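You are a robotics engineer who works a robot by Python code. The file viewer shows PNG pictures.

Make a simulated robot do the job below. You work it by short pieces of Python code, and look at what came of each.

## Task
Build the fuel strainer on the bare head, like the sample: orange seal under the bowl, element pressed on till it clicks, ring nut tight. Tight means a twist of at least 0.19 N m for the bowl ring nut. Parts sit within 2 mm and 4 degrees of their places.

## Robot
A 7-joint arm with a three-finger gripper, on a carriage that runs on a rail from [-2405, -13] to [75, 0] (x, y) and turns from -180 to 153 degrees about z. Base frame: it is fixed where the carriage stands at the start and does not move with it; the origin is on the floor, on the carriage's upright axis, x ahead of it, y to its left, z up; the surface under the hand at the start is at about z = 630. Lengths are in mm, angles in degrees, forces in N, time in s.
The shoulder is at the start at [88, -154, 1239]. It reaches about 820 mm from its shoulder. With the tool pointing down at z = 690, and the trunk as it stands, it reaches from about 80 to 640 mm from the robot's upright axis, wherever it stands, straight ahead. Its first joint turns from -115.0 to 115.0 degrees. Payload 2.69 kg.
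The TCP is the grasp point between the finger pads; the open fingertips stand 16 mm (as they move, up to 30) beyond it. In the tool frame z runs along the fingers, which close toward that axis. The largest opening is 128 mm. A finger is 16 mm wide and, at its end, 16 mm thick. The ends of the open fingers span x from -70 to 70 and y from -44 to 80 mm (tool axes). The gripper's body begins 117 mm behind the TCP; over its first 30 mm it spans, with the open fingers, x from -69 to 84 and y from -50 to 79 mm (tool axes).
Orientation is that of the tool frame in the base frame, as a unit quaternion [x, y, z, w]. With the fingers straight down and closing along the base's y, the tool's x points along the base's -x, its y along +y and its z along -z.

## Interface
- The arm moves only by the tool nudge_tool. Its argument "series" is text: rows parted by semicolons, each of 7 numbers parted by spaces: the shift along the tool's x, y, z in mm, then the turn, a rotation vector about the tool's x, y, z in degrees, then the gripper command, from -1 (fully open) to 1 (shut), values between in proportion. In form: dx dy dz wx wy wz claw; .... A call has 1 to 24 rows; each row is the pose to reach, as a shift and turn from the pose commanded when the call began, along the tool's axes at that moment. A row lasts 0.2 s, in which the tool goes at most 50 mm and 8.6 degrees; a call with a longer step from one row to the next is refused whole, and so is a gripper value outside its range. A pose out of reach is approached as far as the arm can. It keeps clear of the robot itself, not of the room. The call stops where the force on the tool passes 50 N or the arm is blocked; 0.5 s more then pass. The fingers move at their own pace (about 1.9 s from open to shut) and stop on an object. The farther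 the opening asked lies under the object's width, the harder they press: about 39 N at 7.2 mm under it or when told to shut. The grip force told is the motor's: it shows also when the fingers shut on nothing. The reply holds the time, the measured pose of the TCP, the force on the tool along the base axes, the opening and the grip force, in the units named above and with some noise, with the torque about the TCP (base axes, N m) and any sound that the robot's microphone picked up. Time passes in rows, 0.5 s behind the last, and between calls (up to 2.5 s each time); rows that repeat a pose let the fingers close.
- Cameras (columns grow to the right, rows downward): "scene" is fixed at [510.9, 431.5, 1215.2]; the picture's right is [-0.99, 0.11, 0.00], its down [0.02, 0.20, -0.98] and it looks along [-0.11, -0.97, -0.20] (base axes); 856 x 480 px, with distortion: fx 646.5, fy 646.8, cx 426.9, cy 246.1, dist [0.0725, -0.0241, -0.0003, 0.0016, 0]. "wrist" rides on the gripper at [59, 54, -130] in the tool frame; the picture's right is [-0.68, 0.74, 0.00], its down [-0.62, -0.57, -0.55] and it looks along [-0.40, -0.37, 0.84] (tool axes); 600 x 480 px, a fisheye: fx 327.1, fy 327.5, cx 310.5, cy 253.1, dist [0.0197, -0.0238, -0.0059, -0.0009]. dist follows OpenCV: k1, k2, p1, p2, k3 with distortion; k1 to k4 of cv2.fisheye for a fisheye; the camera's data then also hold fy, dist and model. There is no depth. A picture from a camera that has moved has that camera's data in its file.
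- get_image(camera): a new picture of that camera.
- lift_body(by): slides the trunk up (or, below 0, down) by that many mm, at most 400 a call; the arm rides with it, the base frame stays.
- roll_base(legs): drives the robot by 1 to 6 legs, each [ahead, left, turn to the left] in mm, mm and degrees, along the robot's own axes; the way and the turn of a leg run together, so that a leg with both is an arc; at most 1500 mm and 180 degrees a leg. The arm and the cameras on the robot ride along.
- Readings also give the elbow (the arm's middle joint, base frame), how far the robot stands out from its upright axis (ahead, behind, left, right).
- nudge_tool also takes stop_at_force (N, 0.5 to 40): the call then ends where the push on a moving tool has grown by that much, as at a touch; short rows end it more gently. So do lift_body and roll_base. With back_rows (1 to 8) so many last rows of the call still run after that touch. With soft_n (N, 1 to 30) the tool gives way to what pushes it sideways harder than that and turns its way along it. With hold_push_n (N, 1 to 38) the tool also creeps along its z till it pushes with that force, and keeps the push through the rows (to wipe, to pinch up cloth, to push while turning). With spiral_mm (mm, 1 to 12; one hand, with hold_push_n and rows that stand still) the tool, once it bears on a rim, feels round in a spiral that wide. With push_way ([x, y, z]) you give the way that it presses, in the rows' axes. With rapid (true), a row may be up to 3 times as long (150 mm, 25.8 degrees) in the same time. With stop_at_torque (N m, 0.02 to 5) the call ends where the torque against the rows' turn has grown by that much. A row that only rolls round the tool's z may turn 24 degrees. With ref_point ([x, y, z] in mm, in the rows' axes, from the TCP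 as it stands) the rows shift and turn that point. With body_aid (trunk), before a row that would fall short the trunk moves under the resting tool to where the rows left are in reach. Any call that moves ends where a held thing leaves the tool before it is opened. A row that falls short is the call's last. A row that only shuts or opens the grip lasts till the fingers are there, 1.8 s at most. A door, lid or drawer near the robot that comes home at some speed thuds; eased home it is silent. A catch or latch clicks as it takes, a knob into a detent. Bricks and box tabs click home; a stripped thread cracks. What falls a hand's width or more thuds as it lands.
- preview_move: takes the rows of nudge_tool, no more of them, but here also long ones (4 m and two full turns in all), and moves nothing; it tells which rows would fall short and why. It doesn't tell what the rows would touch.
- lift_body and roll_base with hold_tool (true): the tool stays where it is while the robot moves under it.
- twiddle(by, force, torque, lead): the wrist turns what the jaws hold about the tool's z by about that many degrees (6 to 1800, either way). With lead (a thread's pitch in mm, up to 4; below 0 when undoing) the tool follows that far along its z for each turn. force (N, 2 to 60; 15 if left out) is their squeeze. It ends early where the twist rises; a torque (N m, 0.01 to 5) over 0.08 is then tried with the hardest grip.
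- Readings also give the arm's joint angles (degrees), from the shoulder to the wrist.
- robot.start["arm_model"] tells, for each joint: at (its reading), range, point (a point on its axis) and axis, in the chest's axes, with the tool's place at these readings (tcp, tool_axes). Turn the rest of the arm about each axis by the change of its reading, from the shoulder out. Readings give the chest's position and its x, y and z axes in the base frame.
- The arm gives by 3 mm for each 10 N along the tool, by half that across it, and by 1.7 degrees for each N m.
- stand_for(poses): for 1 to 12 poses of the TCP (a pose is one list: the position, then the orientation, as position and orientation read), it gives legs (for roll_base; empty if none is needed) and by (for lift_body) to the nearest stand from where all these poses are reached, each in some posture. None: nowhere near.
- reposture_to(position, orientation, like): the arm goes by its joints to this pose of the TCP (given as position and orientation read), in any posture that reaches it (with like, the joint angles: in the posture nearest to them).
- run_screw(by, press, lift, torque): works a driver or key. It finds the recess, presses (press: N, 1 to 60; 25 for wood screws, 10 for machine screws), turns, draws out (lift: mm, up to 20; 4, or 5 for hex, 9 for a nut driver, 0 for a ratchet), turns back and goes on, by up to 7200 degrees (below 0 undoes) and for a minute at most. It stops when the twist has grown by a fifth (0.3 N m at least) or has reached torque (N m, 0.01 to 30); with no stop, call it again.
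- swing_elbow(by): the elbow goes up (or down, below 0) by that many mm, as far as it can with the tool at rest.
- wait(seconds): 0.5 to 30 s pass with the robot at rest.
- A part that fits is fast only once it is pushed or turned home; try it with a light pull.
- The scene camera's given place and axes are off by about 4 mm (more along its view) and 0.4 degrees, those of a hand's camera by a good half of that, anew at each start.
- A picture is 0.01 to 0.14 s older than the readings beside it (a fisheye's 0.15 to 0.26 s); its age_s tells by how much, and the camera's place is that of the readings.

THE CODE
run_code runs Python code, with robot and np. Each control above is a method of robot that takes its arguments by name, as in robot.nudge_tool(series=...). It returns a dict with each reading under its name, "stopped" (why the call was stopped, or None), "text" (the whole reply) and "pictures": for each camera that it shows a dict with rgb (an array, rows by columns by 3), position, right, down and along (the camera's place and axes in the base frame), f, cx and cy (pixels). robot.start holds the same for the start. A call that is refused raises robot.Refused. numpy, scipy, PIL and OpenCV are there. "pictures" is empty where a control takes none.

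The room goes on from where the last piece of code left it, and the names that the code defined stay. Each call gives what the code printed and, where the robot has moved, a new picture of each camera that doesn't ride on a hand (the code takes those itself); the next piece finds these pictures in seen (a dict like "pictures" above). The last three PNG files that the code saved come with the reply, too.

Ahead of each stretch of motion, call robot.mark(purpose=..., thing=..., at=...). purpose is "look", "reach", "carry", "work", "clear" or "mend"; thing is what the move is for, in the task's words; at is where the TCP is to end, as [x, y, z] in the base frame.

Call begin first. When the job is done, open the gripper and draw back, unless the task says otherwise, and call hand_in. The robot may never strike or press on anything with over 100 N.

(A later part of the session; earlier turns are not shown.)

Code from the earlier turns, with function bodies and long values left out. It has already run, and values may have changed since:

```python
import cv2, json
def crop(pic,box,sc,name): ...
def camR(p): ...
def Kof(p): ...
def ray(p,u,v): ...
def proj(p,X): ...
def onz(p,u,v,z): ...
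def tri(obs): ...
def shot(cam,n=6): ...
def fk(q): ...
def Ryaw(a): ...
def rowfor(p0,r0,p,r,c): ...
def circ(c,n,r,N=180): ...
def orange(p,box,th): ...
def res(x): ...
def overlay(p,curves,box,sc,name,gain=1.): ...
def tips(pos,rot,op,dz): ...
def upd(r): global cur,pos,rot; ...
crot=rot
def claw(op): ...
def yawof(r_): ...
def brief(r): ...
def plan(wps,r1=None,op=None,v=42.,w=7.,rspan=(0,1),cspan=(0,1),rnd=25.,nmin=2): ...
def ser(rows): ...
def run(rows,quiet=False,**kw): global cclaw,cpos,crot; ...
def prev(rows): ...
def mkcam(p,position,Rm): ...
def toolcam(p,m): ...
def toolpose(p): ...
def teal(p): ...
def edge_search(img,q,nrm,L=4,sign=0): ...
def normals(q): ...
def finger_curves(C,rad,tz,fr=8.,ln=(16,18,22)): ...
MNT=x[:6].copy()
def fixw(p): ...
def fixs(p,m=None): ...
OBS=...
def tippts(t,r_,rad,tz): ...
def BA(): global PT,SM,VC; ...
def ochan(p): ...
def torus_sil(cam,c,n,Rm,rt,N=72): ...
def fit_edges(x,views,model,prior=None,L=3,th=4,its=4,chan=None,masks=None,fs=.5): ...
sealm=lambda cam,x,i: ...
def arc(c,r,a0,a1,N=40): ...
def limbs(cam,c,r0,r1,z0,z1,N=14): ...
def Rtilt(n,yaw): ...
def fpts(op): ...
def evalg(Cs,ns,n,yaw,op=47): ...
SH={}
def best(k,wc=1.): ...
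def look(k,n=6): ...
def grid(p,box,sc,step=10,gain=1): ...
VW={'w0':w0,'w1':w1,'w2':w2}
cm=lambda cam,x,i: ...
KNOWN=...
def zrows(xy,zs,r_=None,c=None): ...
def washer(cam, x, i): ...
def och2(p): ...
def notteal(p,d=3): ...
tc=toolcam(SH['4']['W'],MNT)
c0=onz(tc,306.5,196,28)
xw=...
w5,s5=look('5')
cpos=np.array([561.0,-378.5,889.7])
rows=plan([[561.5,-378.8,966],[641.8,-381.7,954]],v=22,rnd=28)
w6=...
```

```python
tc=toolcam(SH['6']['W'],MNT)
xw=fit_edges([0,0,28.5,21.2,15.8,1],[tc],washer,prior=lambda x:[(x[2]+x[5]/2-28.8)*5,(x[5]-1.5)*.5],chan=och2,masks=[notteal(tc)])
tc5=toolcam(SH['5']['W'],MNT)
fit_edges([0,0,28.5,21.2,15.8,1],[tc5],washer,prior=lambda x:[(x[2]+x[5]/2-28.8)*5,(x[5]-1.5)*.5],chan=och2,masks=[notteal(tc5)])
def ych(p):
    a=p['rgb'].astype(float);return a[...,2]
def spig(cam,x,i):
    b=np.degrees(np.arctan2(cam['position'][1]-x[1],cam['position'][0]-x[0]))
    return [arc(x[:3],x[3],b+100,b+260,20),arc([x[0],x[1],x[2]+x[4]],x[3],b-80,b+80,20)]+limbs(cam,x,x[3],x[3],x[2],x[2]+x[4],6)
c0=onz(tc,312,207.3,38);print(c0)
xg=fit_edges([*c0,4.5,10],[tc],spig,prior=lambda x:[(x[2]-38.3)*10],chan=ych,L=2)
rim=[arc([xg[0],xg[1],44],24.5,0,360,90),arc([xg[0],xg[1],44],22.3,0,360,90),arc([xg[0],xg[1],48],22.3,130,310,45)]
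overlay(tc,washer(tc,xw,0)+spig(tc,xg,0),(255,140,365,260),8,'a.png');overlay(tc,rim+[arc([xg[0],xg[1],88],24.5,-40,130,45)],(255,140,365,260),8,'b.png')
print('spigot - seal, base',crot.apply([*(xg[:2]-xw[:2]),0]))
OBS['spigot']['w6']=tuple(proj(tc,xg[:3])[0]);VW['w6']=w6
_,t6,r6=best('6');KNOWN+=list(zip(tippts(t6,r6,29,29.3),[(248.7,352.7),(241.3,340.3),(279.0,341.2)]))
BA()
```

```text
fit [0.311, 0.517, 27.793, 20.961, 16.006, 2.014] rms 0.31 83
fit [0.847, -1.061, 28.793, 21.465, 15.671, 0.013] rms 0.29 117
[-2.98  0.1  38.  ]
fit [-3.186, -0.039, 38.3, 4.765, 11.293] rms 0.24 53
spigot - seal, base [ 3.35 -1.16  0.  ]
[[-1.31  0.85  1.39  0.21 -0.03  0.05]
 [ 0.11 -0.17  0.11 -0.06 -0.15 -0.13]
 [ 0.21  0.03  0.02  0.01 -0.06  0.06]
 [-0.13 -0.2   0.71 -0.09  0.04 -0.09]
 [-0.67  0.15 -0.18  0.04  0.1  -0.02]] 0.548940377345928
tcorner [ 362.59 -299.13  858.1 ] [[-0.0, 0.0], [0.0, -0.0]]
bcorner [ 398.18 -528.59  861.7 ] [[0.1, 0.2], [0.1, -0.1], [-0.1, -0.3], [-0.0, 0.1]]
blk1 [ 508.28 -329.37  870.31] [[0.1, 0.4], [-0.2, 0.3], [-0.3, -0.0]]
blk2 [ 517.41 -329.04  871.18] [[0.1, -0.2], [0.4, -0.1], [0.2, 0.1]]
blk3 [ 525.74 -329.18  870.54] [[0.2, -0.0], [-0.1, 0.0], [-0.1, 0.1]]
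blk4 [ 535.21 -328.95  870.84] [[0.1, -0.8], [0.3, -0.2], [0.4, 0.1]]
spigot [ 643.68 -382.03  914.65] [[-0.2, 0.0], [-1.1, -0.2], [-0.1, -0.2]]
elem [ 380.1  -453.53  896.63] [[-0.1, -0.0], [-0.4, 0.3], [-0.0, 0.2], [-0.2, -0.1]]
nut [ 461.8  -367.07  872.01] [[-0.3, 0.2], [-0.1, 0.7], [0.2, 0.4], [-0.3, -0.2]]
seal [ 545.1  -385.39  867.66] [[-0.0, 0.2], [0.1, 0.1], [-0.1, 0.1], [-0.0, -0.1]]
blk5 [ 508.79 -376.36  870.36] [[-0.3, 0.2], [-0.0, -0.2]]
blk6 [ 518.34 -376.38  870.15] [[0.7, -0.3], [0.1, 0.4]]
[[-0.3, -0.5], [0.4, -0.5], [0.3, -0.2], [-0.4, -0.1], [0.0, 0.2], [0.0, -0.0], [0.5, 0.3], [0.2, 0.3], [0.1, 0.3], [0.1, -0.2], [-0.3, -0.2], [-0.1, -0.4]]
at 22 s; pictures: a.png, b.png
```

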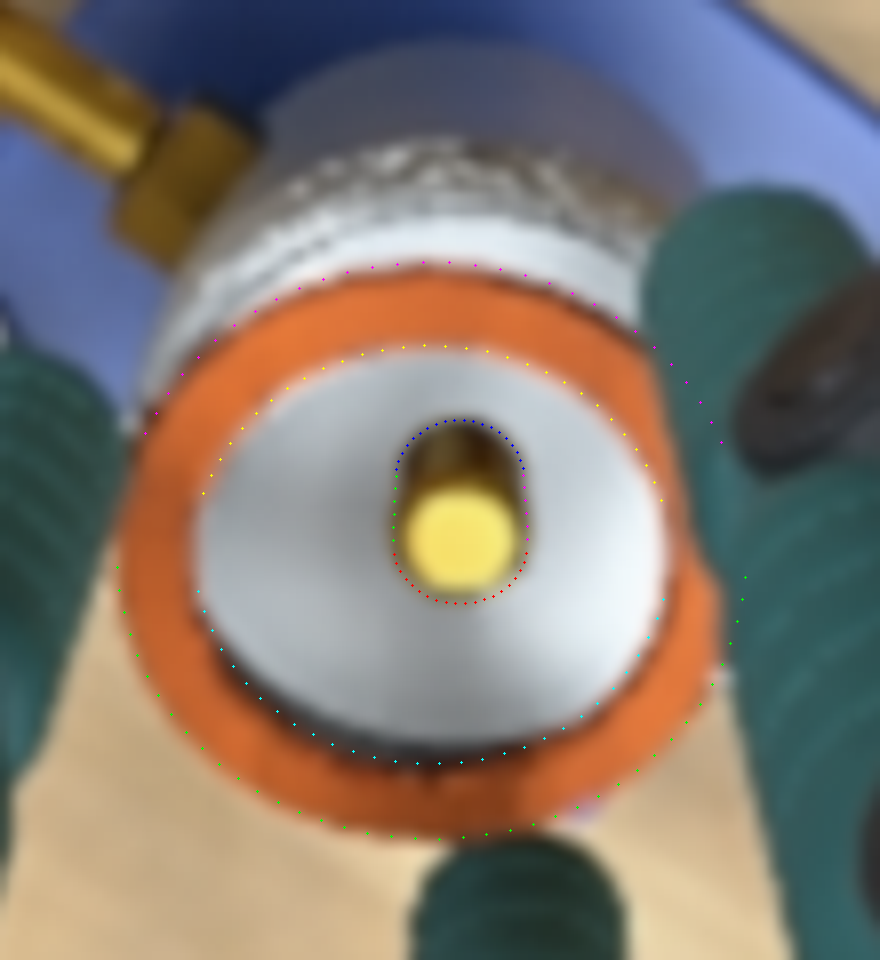

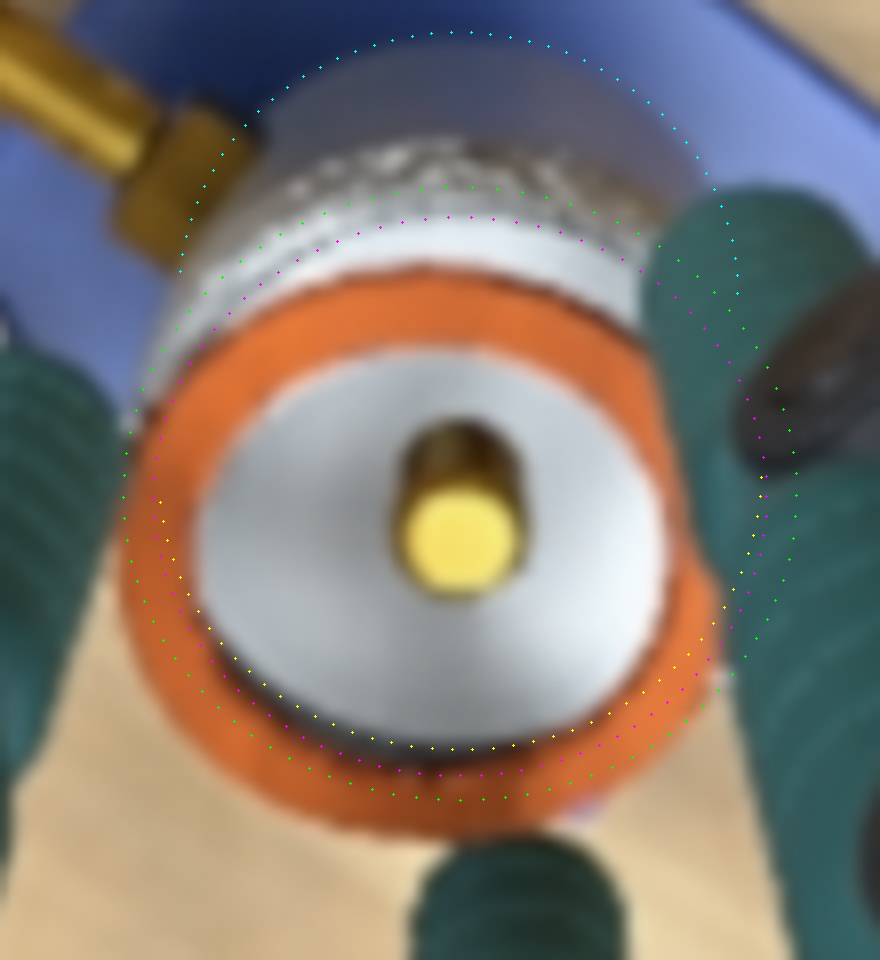

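```python
w7,s7=look('7');print(SH['7']['W']['age_s'])
def meas(k,zs):
    tc=toolcam(SH[k]['W'],MNT)
    xw=fit_edges([0,0,28.5,21.2,15.8,1],[tc],washer,prior=lambda x:[(x[2]+x[5]/2-28.8)*5,(x[5]-1.5)*.5],chan=och2,masks=[notteal(tc)])
    xg=fit_edges([-2,0,zs,4.7,11.3],[tc],spig,prior=lambda x:[(x[2]-zs)*10],chan=ych,L=4,its=6)
    print('spigot - seal, base',crot.apply([*(xg[:2]-xw[:2]),0]));return tc,xw,xg
tc,xw,xg=meas('7',38.3)
overlay(tc,washer(tc,xw,0)+spig(tc,xg,0)+finger_curves(tc['position'],29,29.3,7.8),(225,140,385,280),7,'a.png');
```

```text
7 tool by cam [ 641.72 -381.72  953.83] [-10.03   0.08  -0.12]
0.207
fit [0.302, 0.518, 27.817, 20.959, 16.002, 1.966] rms 0.31 87
fit [-3.187, -0.046, 38.3, 4.762, 11.297] rms 0.25 53
spigot - seal, base [ 3.34 -1.16  0.  ]
at 22 s; pictures: a.png
```

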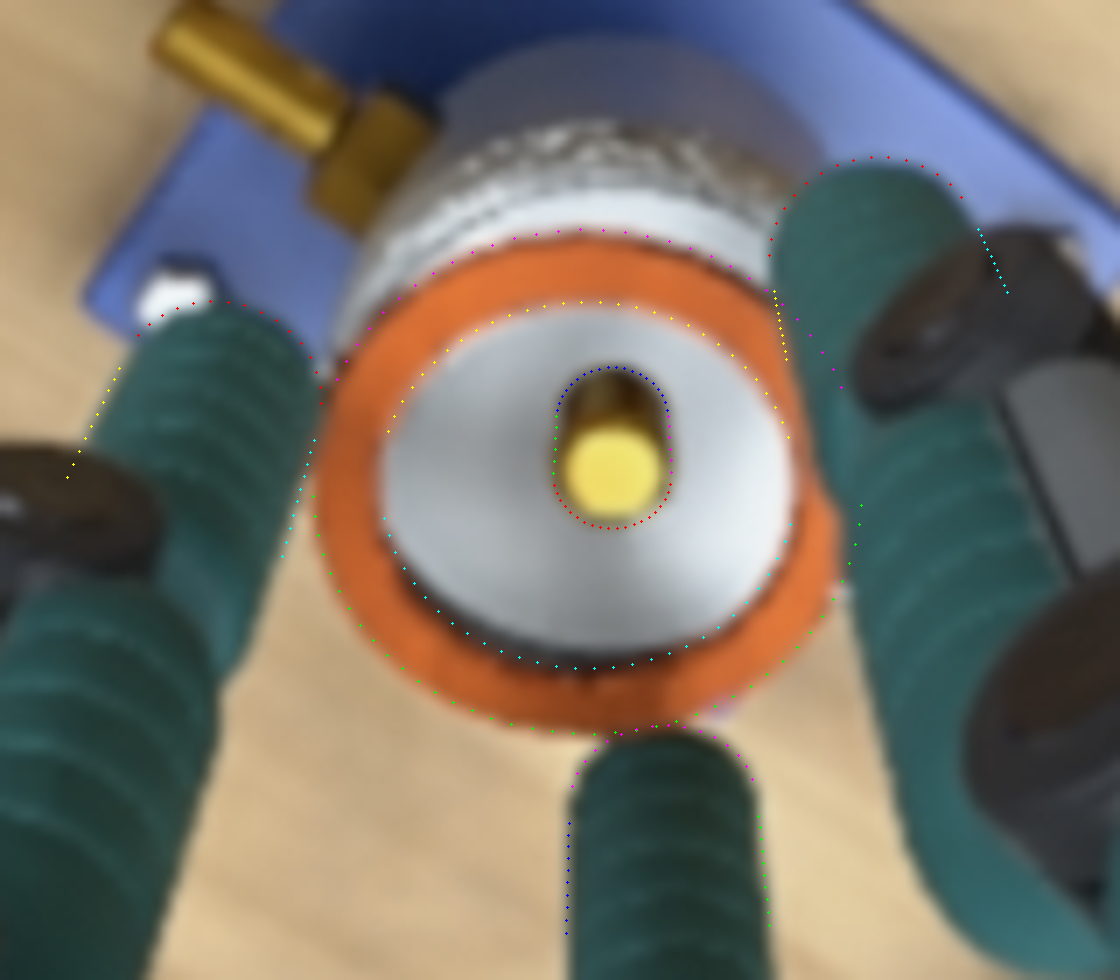

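```python
def rest(t=.5):
    r=robot.wait(seconds=t);upd(r);brief(r);return r
rest();w7,s7=look('7')
tc,xw,xg=meas('7',38.3)
rim=[arc([xg[0],xg[1],44],24.5,0,360,90),arc([xg[0],xg[1],44],22.3,0,360,90),arc([xg[0],xg[1],49],22.3,130,310,45)]
overlay(tc,rim+[arc([xg[0],xg[1],88],24.,-40,130,45)],(255,140,365,260),8,'a.png');crop(s7,(210,315,305,400),11,'b.png')
```

```text
stopped: None
time: 22.1
position: [641.0, -381.1, 953.3]
ft_force: [-0.1, -0.4, 0.6]
mean force: [0.12, 0.09, 0.17]
ft_torque: [-0.02, 0.0, -0.02]
opening: 42.0
gripper_force: 14.4
joint angles: [7.4, -6.9, 62.4, 69.0, -15.1, 56.7, -37.4]
chest position: [72.4, -0.3, 1257.7]
yaw -9.98 tool z [-0.0002, -0.002, -1.0] cmd [ 641.8 -381.7  954. ]
7 tool by cam [ 641.61 -381.61  953.96] [-10.02   0.04  -0.11]
fit [0.333, 0.437, 27.845, 20.92, 15.91, 1.91] rms 0.31 75
fit [-1.25, -0.221, 38.3, 4.884, 10.964] rms 0.19 53
spigot - seal, base [ 1.44 -0.92  0.  ]
at 22 s; pictures: scene, a.png, b.png
```

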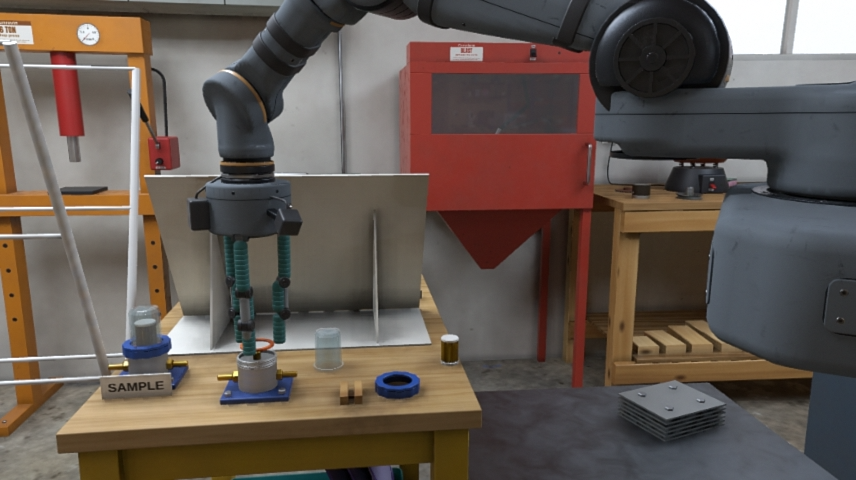

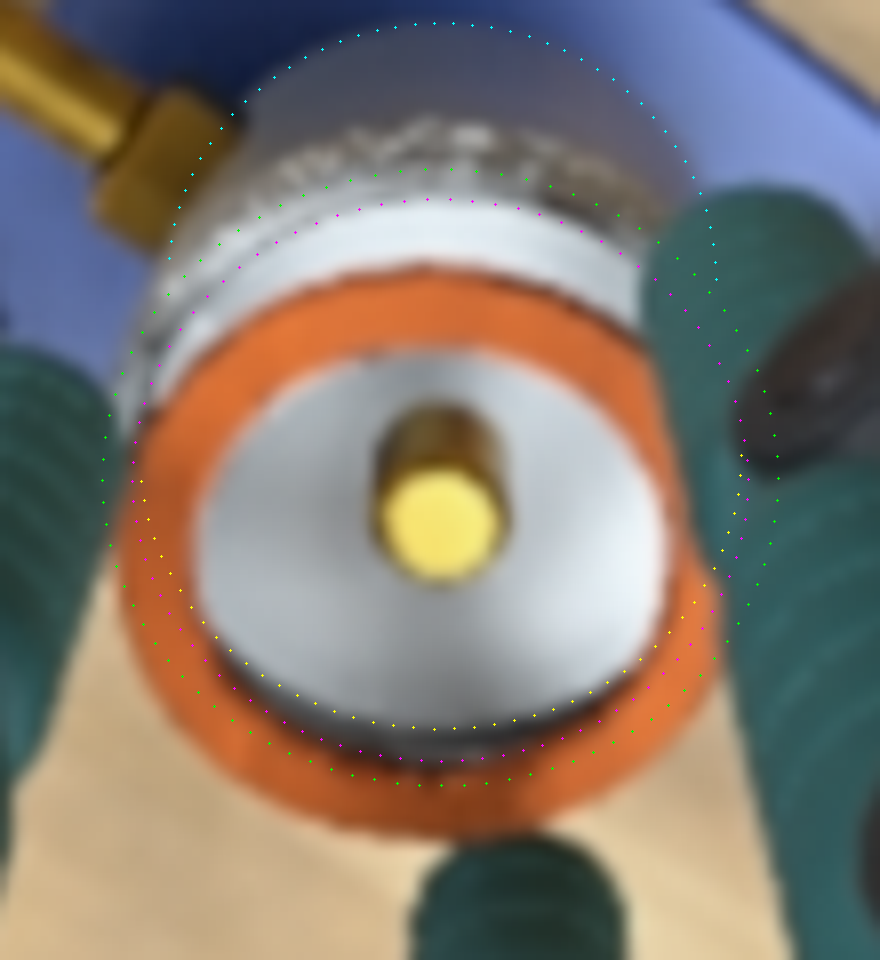

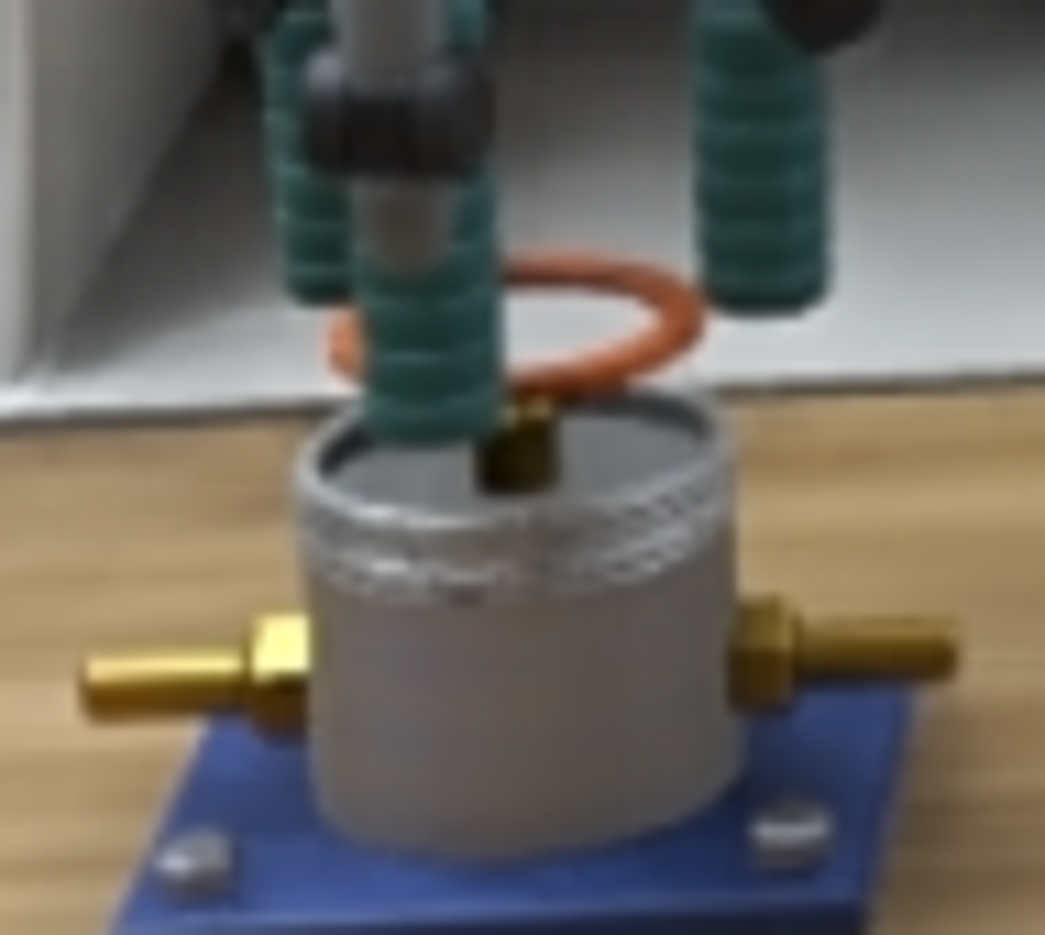

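```python
HXY=np.array([643.05,-382.4])
robot.mark(purpose='carry',thing='orange seal',at=[*HXY,940])
rows=zrows(HXY,[951,947.5,944.5,942.5,941.5,940.7,940,939.3,938.6,937.9,937.2,936.5])
run(rows,stop_at_force=2.5);cpos[:2]=HXY
w8,s8=look('8')
zt=(SH['8']['t'][2]+pos[2])/2;z7=(SH['7']['t'][2]+SH['7']['pos'][2])/2;dz=z7-zt
tc,xw,xg=meas('8',38.3-dz)
rim=[arc([xg[0],xg[1],44-dz],24.5,0,360,90),arc([xg[0],xg[1],44-dz],22.3,0,360,90)]
overlay(tc,rim+spig(tc,xg,0),(255,150,365,260),9,'a.png');crop(s8,(210,315,305,400),11,'b.png')
```

```text
stopped: stopped in row 9: the force on the tool changed by as much as was asked; the commanded pose now lies on the row's line, as far along as the tool got
time: 24.5
position: [643.1, -382.0, 940.2]
ft_force: [-0.5, 0.6, 0.4]
ft_torque: [0.04, 0.0, 0.01]
opening: 42.0
gripper_force: 14.5
joint angles: [7.2, -6.8, 64.4, 67.8, -14.8, 55.7, -37.1]
joints allow a turn about the tool's z of: [220.0, -130.0]
chest position: [72.3, -0.3, 1257.6]
stopped in row 9: the force on the tool changed by as much as was asked; the commanded pose now lies on the row's line, as far along as the tool got
yaw -9.98 tool z [-0.0002, -0.002, -1.0] cmd [ 643.1 -382.   940.2]
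8 tool by cam [ 641.92 -381.81  941.16] [-10.02   0.05  -0.02]
fit [0.361, 0.581, 28.459, 21.229, 15.912, 0.683] rms 0.35 107
fit [0.501, 0.747, 25.352, 4.793, 10.543] rms 0.48 53
spigot - seal, base [-0.11  0.19  0.  ]
at 24 s; pictures: scene, a.png, b.png
```

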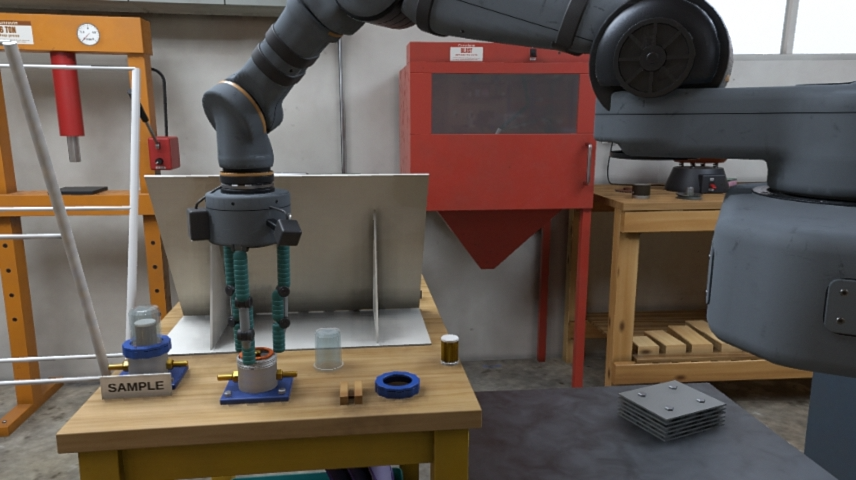

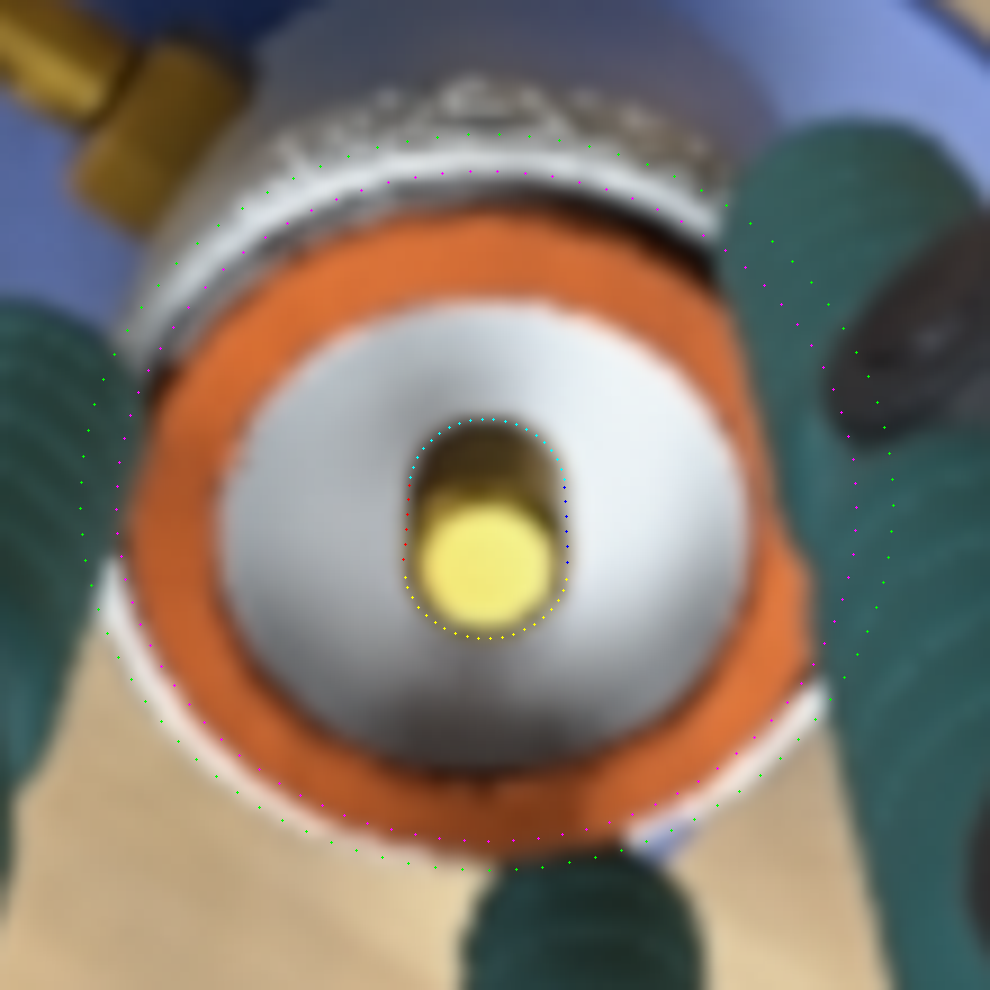

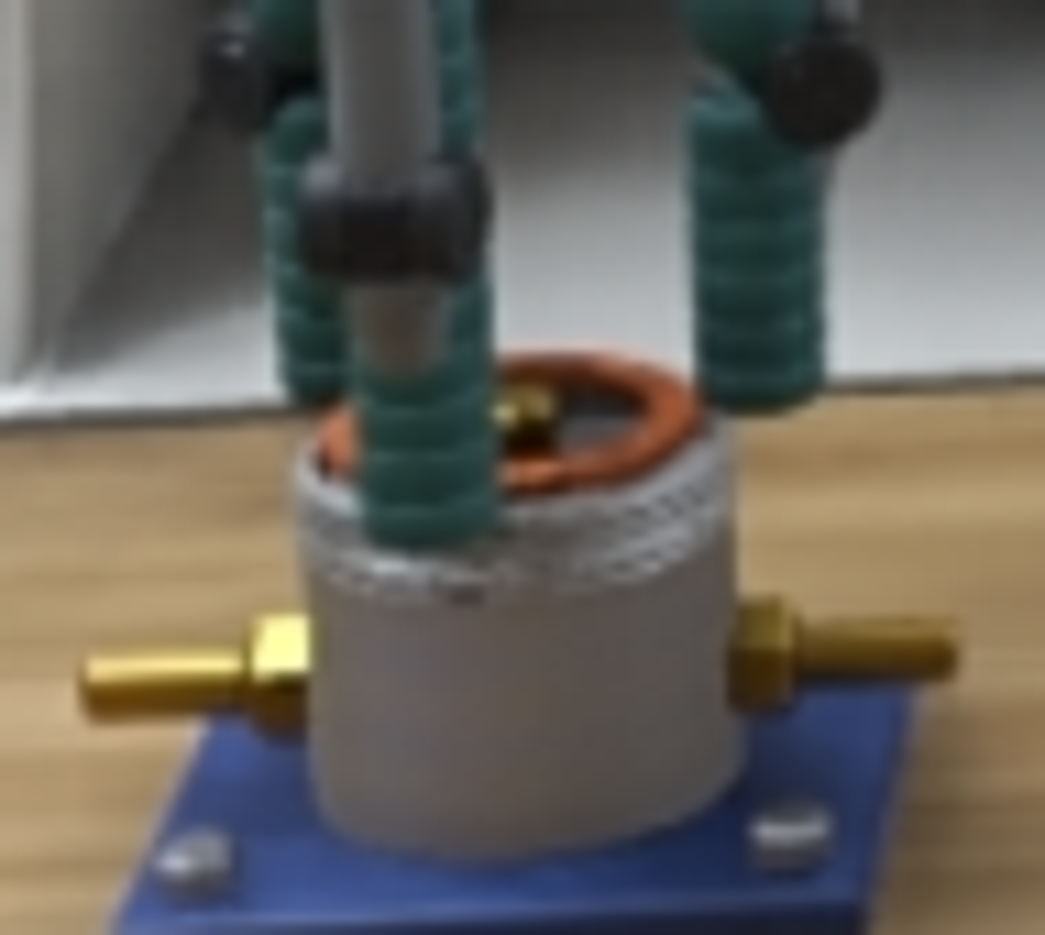

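```python
cpos[2]=940.6
robot.mark(purpose='clear',thing='orange seal',at=[*HXY,952])
rows=zrows(HXY,[940.6],c=claw(49))+zrows(HXY,[944,949,952],c=claw(49))
run(rows)
w9,s9=look('9')
crop(w9,(245,130,375,260),8,'a.png');crop(s9,(210,315,305,400),11,'b.png')
```

```text
stopped: None
time: 25.8
position: [641.6, -383.2, 950.2]
ft_force: [-0.6, -0.6, -0.4]
ft_torque: [0.02, -0.02, 0.01]
opening: 49.7
gripper_force: 0.0
joint angles: [7.3, -6.8, 63.0, 68.0, -15.2, 57.2, -37.7]
joints allow a turn about the tool's z of: [220.0, -130.0]
chest position: [72.4, -0.4, 1257.7]
yaw -9.98 tool z [-0.0002, -0.002, -1.0] cmd [ 643.05 -382.4   952.  ]
9 tool by cam [ 641.68 -383.03  952.2 ] [-9.99  0.05  0.05]
at 26 s; pictures: scene, a.png, b.png
```

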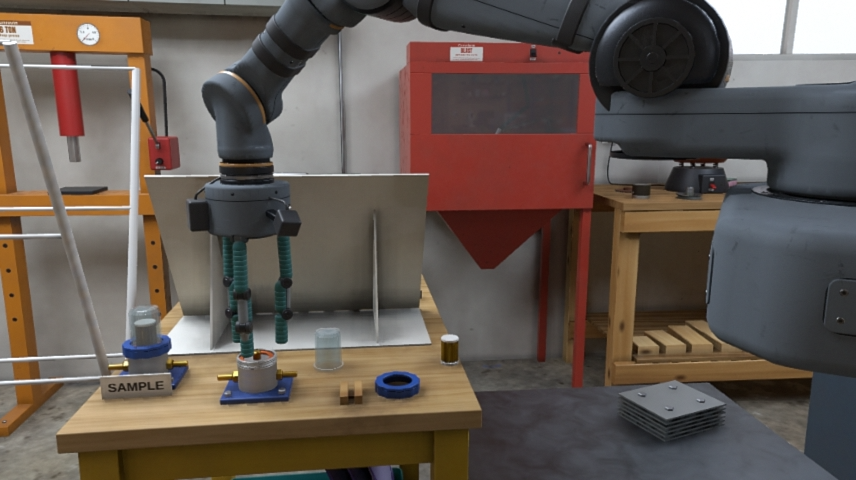

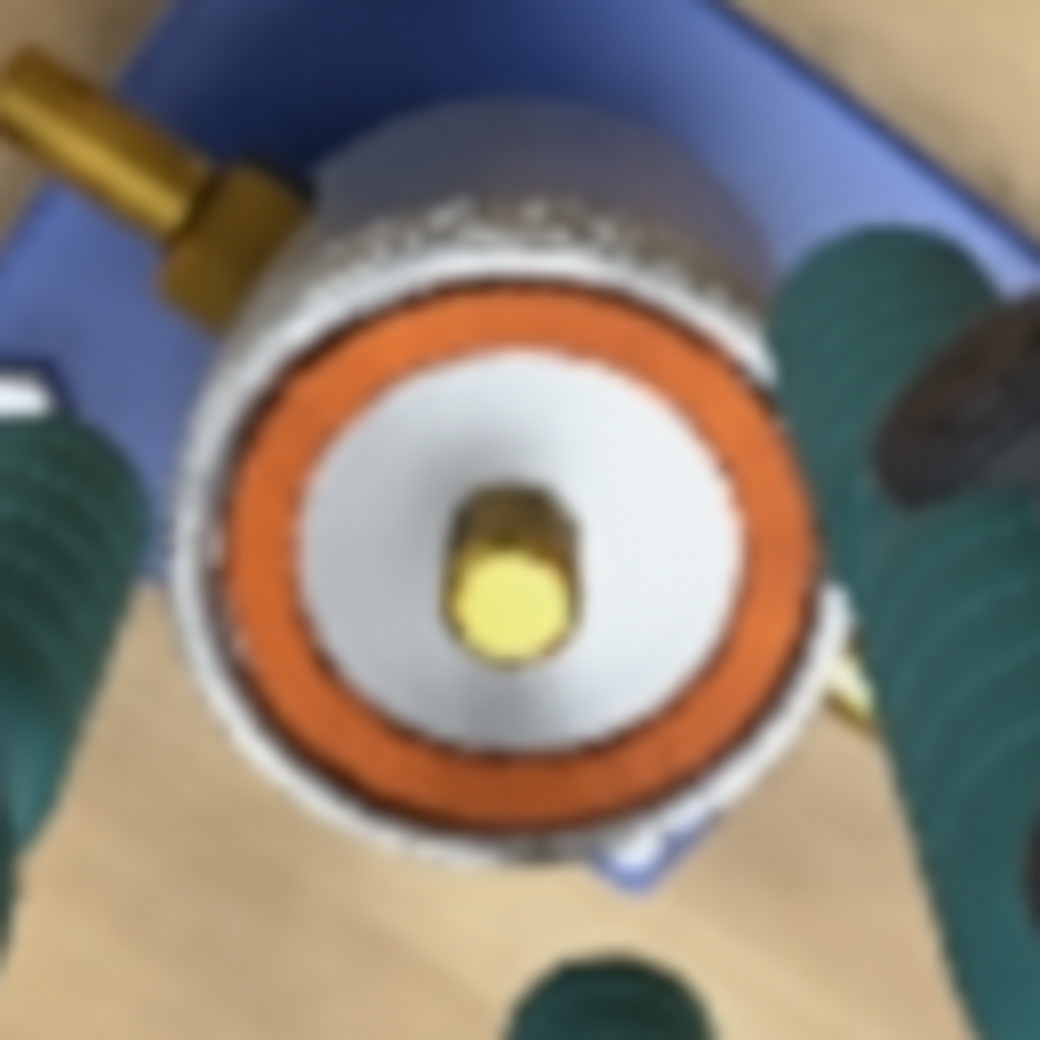

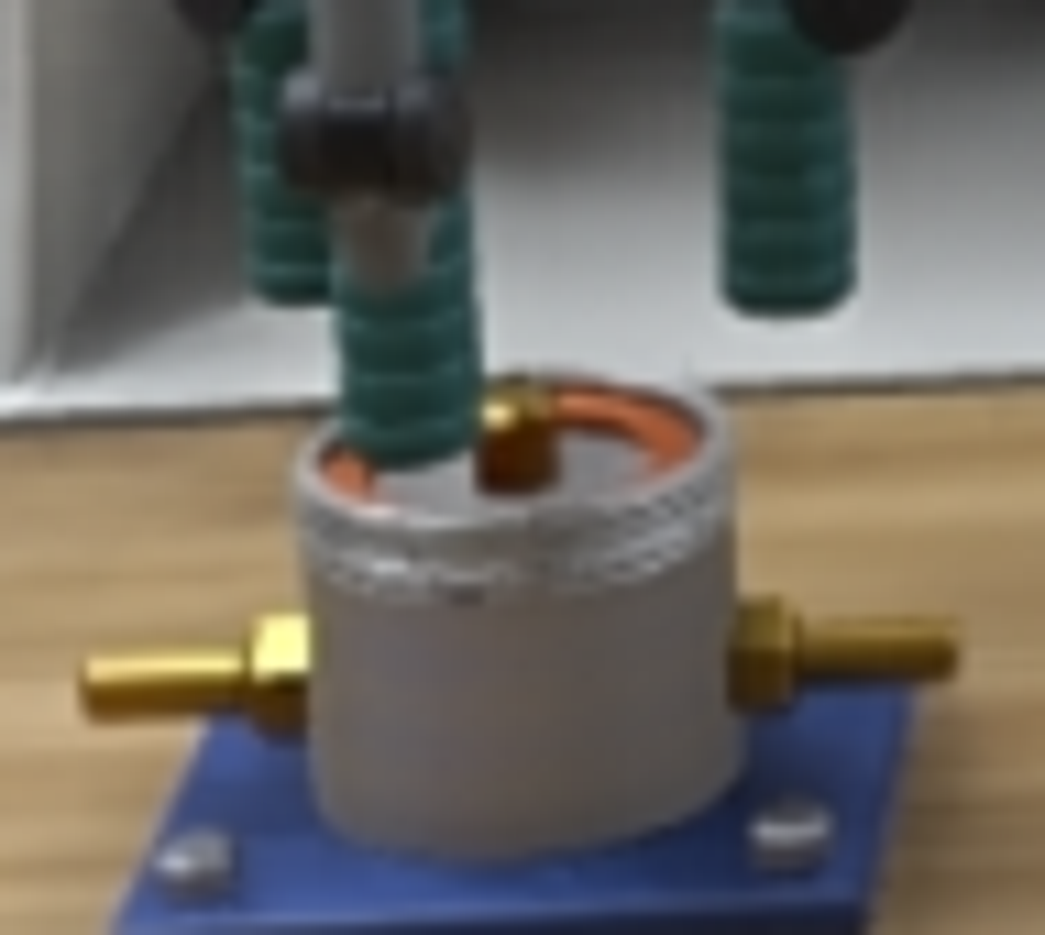

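```python
cpos=np.array([642.2,-382.7,951.7])
robot.mark(purpose='reach',thing='element',at=[380,-453,902])
rows=plan([[638,-383,975],[392,-450,975],[380,-453,944]],op=42,v=45,rnd=30)
if prev(rows):
    run(rows,quiet=True);rest()
    w10,s10=look('10')
    tc=toolcam(SH['10']['W'],MNT)
    xe=fit_edges([0,0,46,12.5],[tc],cm,prior=lambda x:[(x[2]-46)*10],chan=ych,L=7,its=6);print(crot.apply([*xe[:2],0]))
    overlay(tc,cm(tc,xe,0),(220,110,400,280),6,'a.png');crop(s10,(400,290,495,375),11,'b.png')
```

```text
9 every row is in reach
stopped: None
time: 28.5
position: [381.3, -452.7, 941.9]
ft_force: [-0.3, -0.2, -0.7]
mean force: [0.13, 0.03, -0.22]
ft_torque: [0.0, 0.0, -0.02]
opening: 43.4
gripper_force: 0.0
joint angles: [28.2, -2.3, 46.3, 115.3, -5.5, 21.4, -53.2]
chest position: [72.4, -0.4, 1257.7]
yaw -9.87 tool z [-0.0022, -0.0018, -1.0] cmd [ 380. -453.  944.]
10 tool by cam [ 381.62 -455.28  942.82] [-9.8   0.06 -0.09]
fit [1.712, 0.764, 46.0, 13.051] rms 0.5 61
[-1.55  1.05  0.  ]
at 28 s; pictures: scene, a.png, b.png
```

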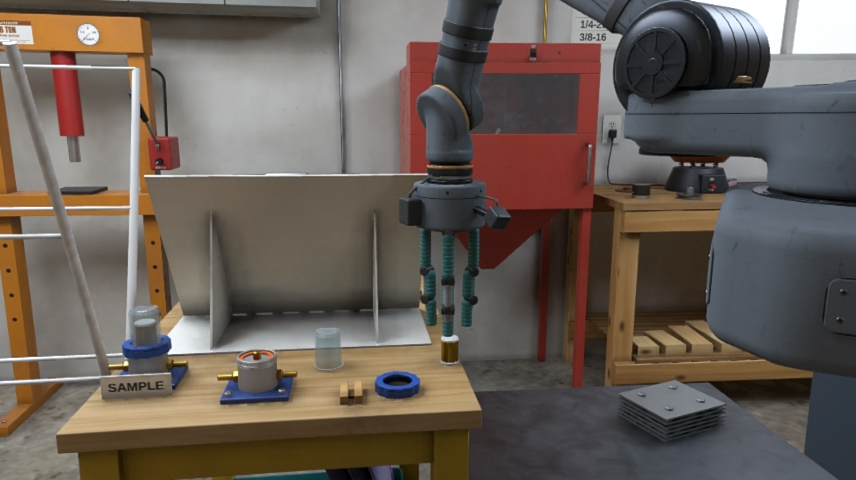

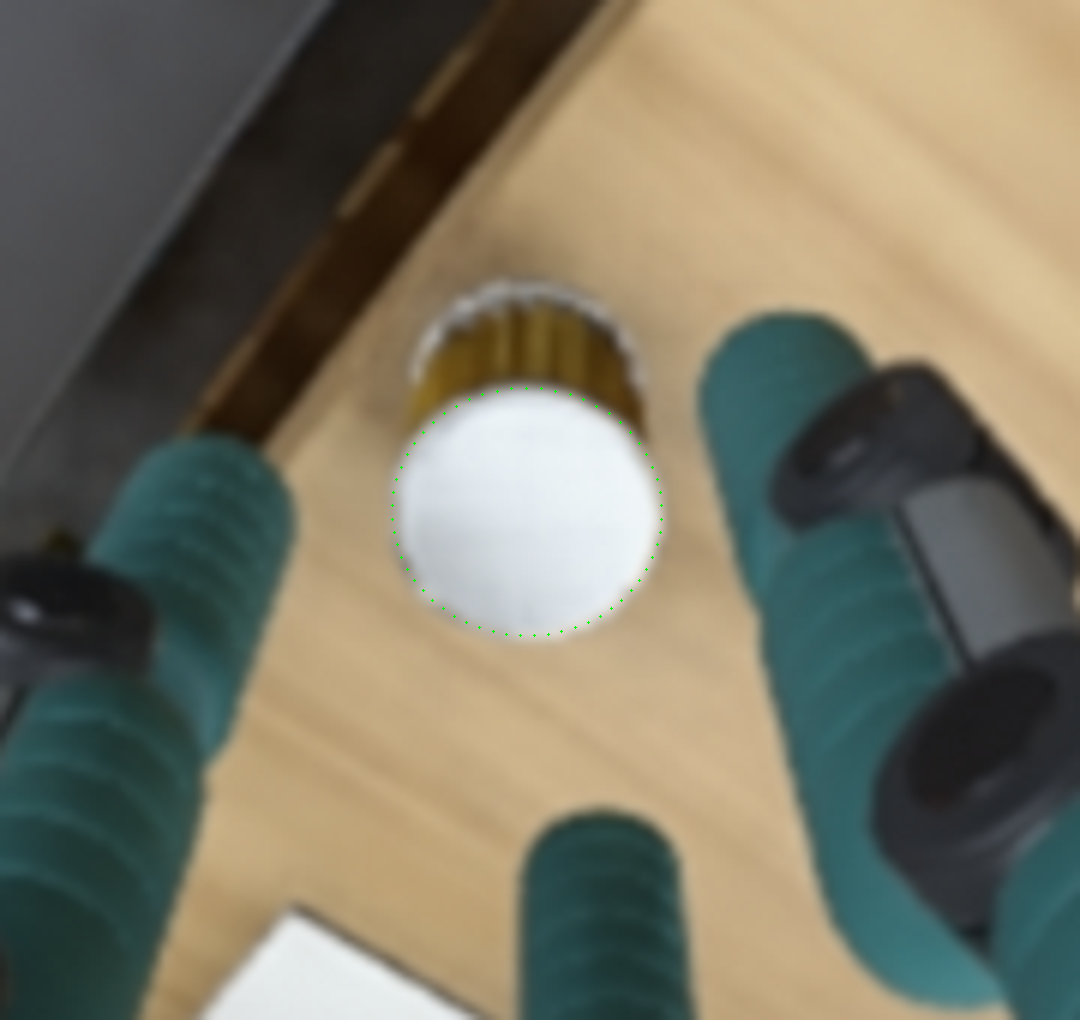

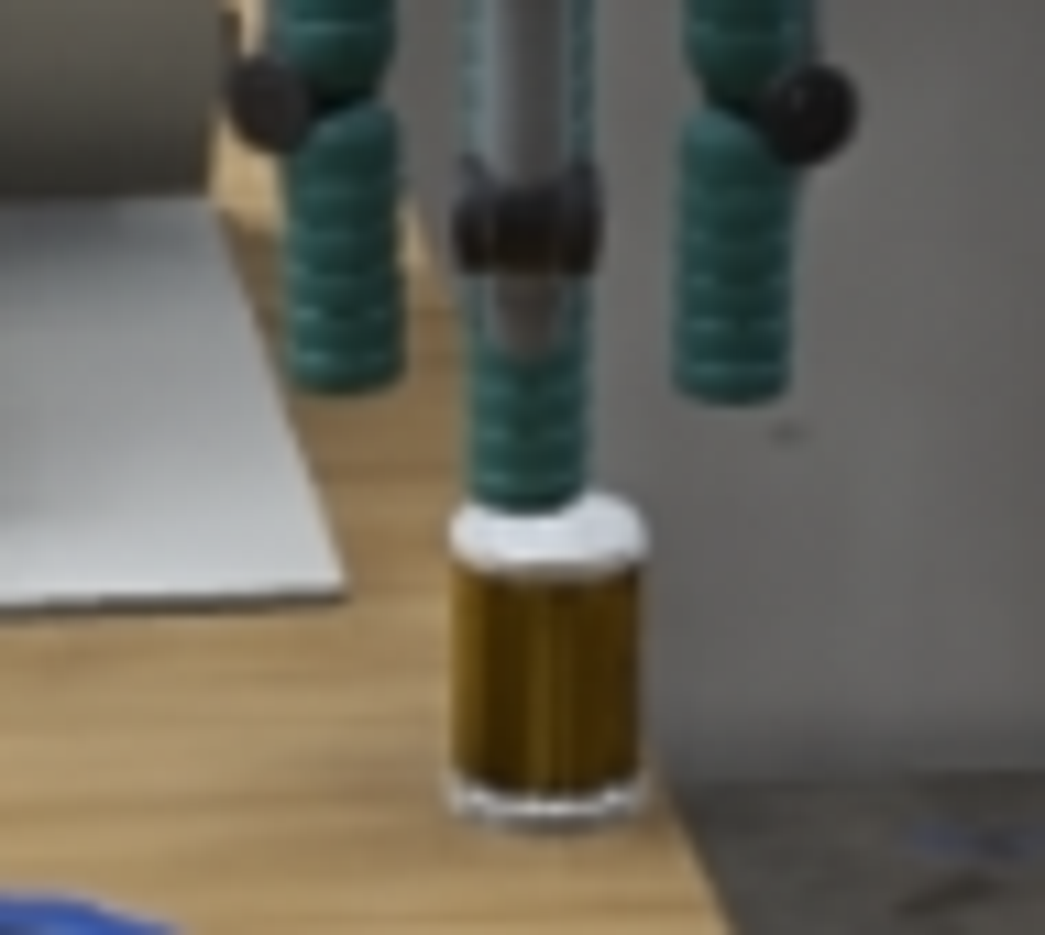

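```python
cpos=np.array([381.2,-453.8,942.7])
E=np.array([379.4,-452.4])
robot.mark(purpose='reach',thing='element',at=[*E,901])
rows=zrows(E,[938,929,918,909,903.5,901,901])+zrows(E,[901],c=claw(19.5))
run(rows)
w11,s11=look('11')
crop(w11,(220,130,400,280),6,'a.png');crop(s11,(400,290,495,375),11,'b.png')
```

```text
stopped: None
time: 31.1
position: [379.1, -452.3, 901.6]
ft_force: [0.4, -0.5, -0.9]
mean force: [-0.01, -0.14, 0.05]
ft_torque: [-0.01, 0.0, -0.01]
opening: 24.9
gripper_force: 23.0
joint angles: [28.1, -1.9, 53.2, 114.5, -3.8, 14.3, -51.6]
joints allow a turn about the tool's z of: [240.0, -130.0]
chest position: [72.4, -0.4, 1257.7]
yaw -9.98 tool z [-0.0022, -0.0018, -1.0] cmd [ 379.4 -452.4  901. ]
11 tool by cam [ 378.81 -451.54  902.58] [-9.97  0.11  0.12]
at 31 s; pictures: scene, a.png, b.png
```

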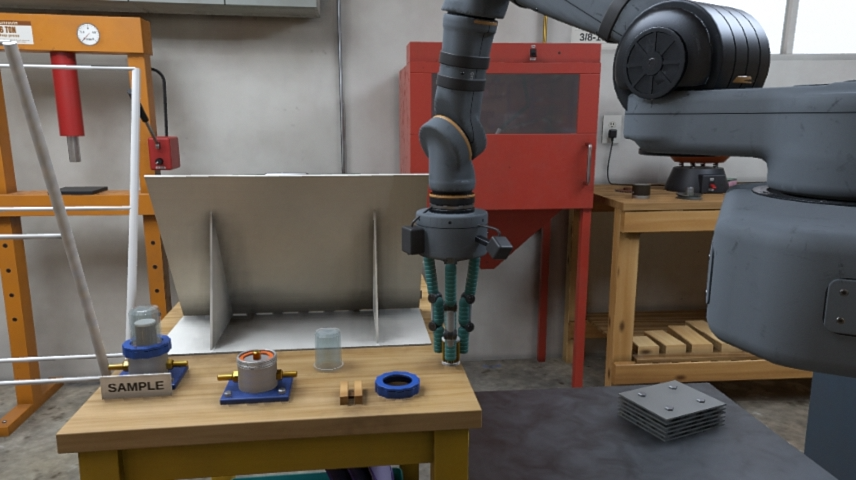

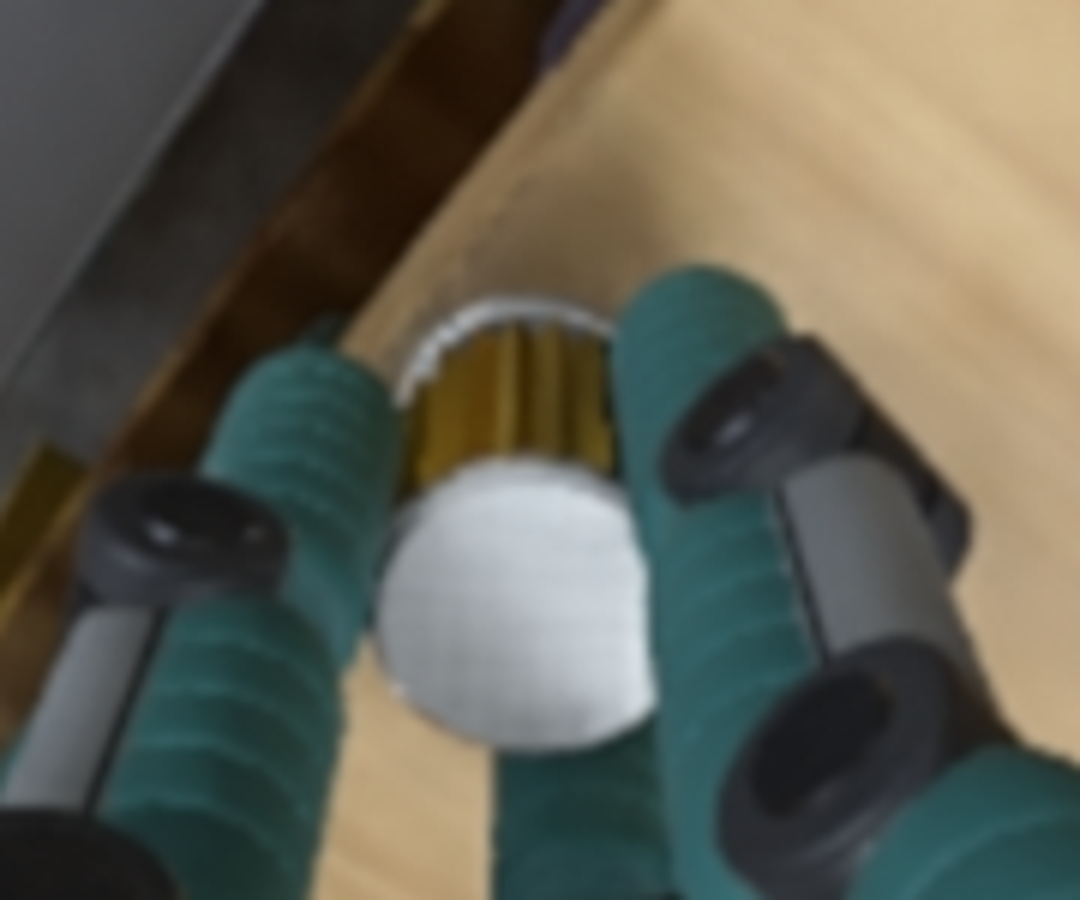

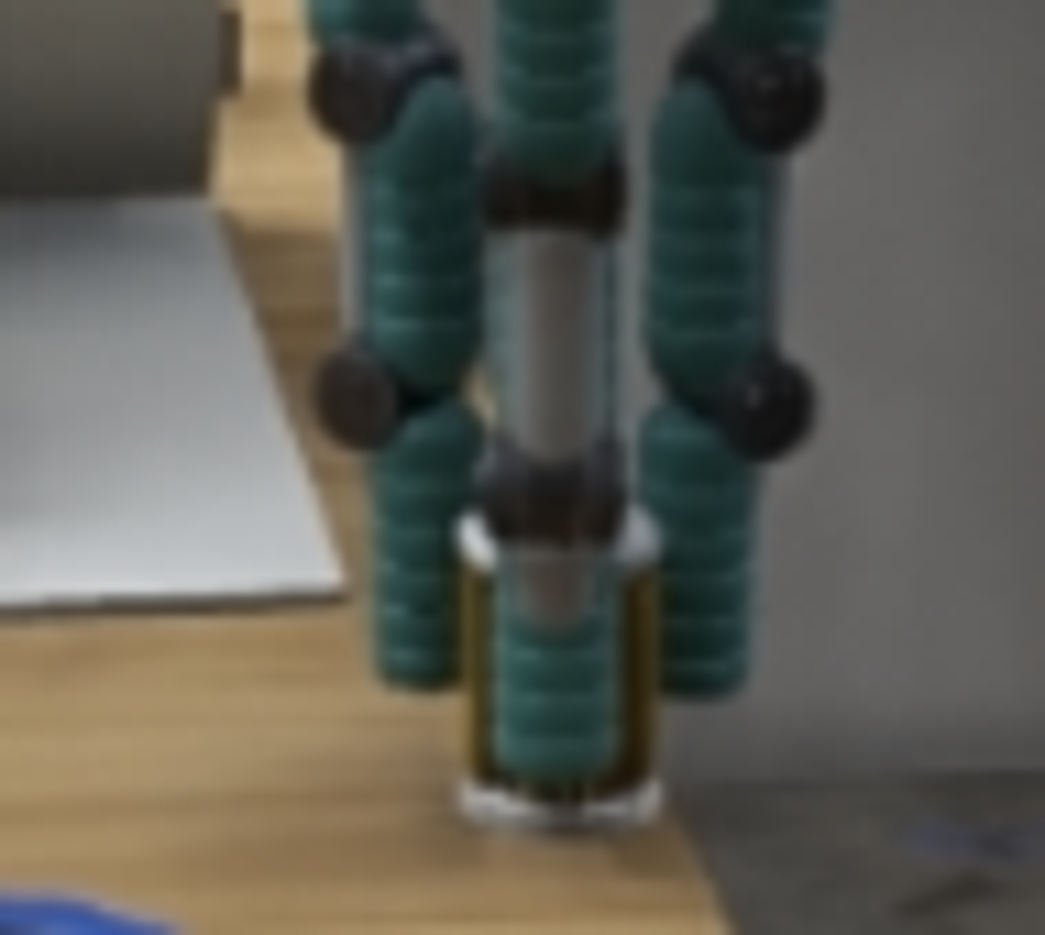

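```python
cpos=np.array([379.1,-452.2,901.5])
robot.mark(purpose='carry',thing='element',at=[642.3,-382.2,948])
rows=plan([[381,-451.5,990],[641,-382.5,990],[642.3,-382.2,965]],v=42,rnd=45)
if prev(rows):
    run(rows,quiet=True);rest()
    w12,s12=look('12')
    crop(w12,(220,110,400,280),6,'a.png');crop(s12,(210,305,305,390),11,'b.png')
```

```text
11 every row is in reach
stopped: None
time: 34.2
position: [642.5, -381.1, 964.9]
ft_force: [0.6, -0.2, 0.8]
mean force: [-0.26, 0.02, 0.01]
ft_torque: [0.03, -0.01, 0.01]
opening: 24.9
gripper_force: 21.6
joint angles: [7.2, -6.8, 61.0, 68.5, -15.8, 59.1, -38.2]
chest position: [72.4, -0.4, 1257.7]
yaw -9.98 tool z [-0.002, 0.0002, -1.0] cmd [ 642.3 -382.2  965. ]
12 tool by cam [ 642.42 -381.57  966.1 ] [-9.93  0.14 -0.05]
at 34 s; pictures: scene, a.png, b.png
```

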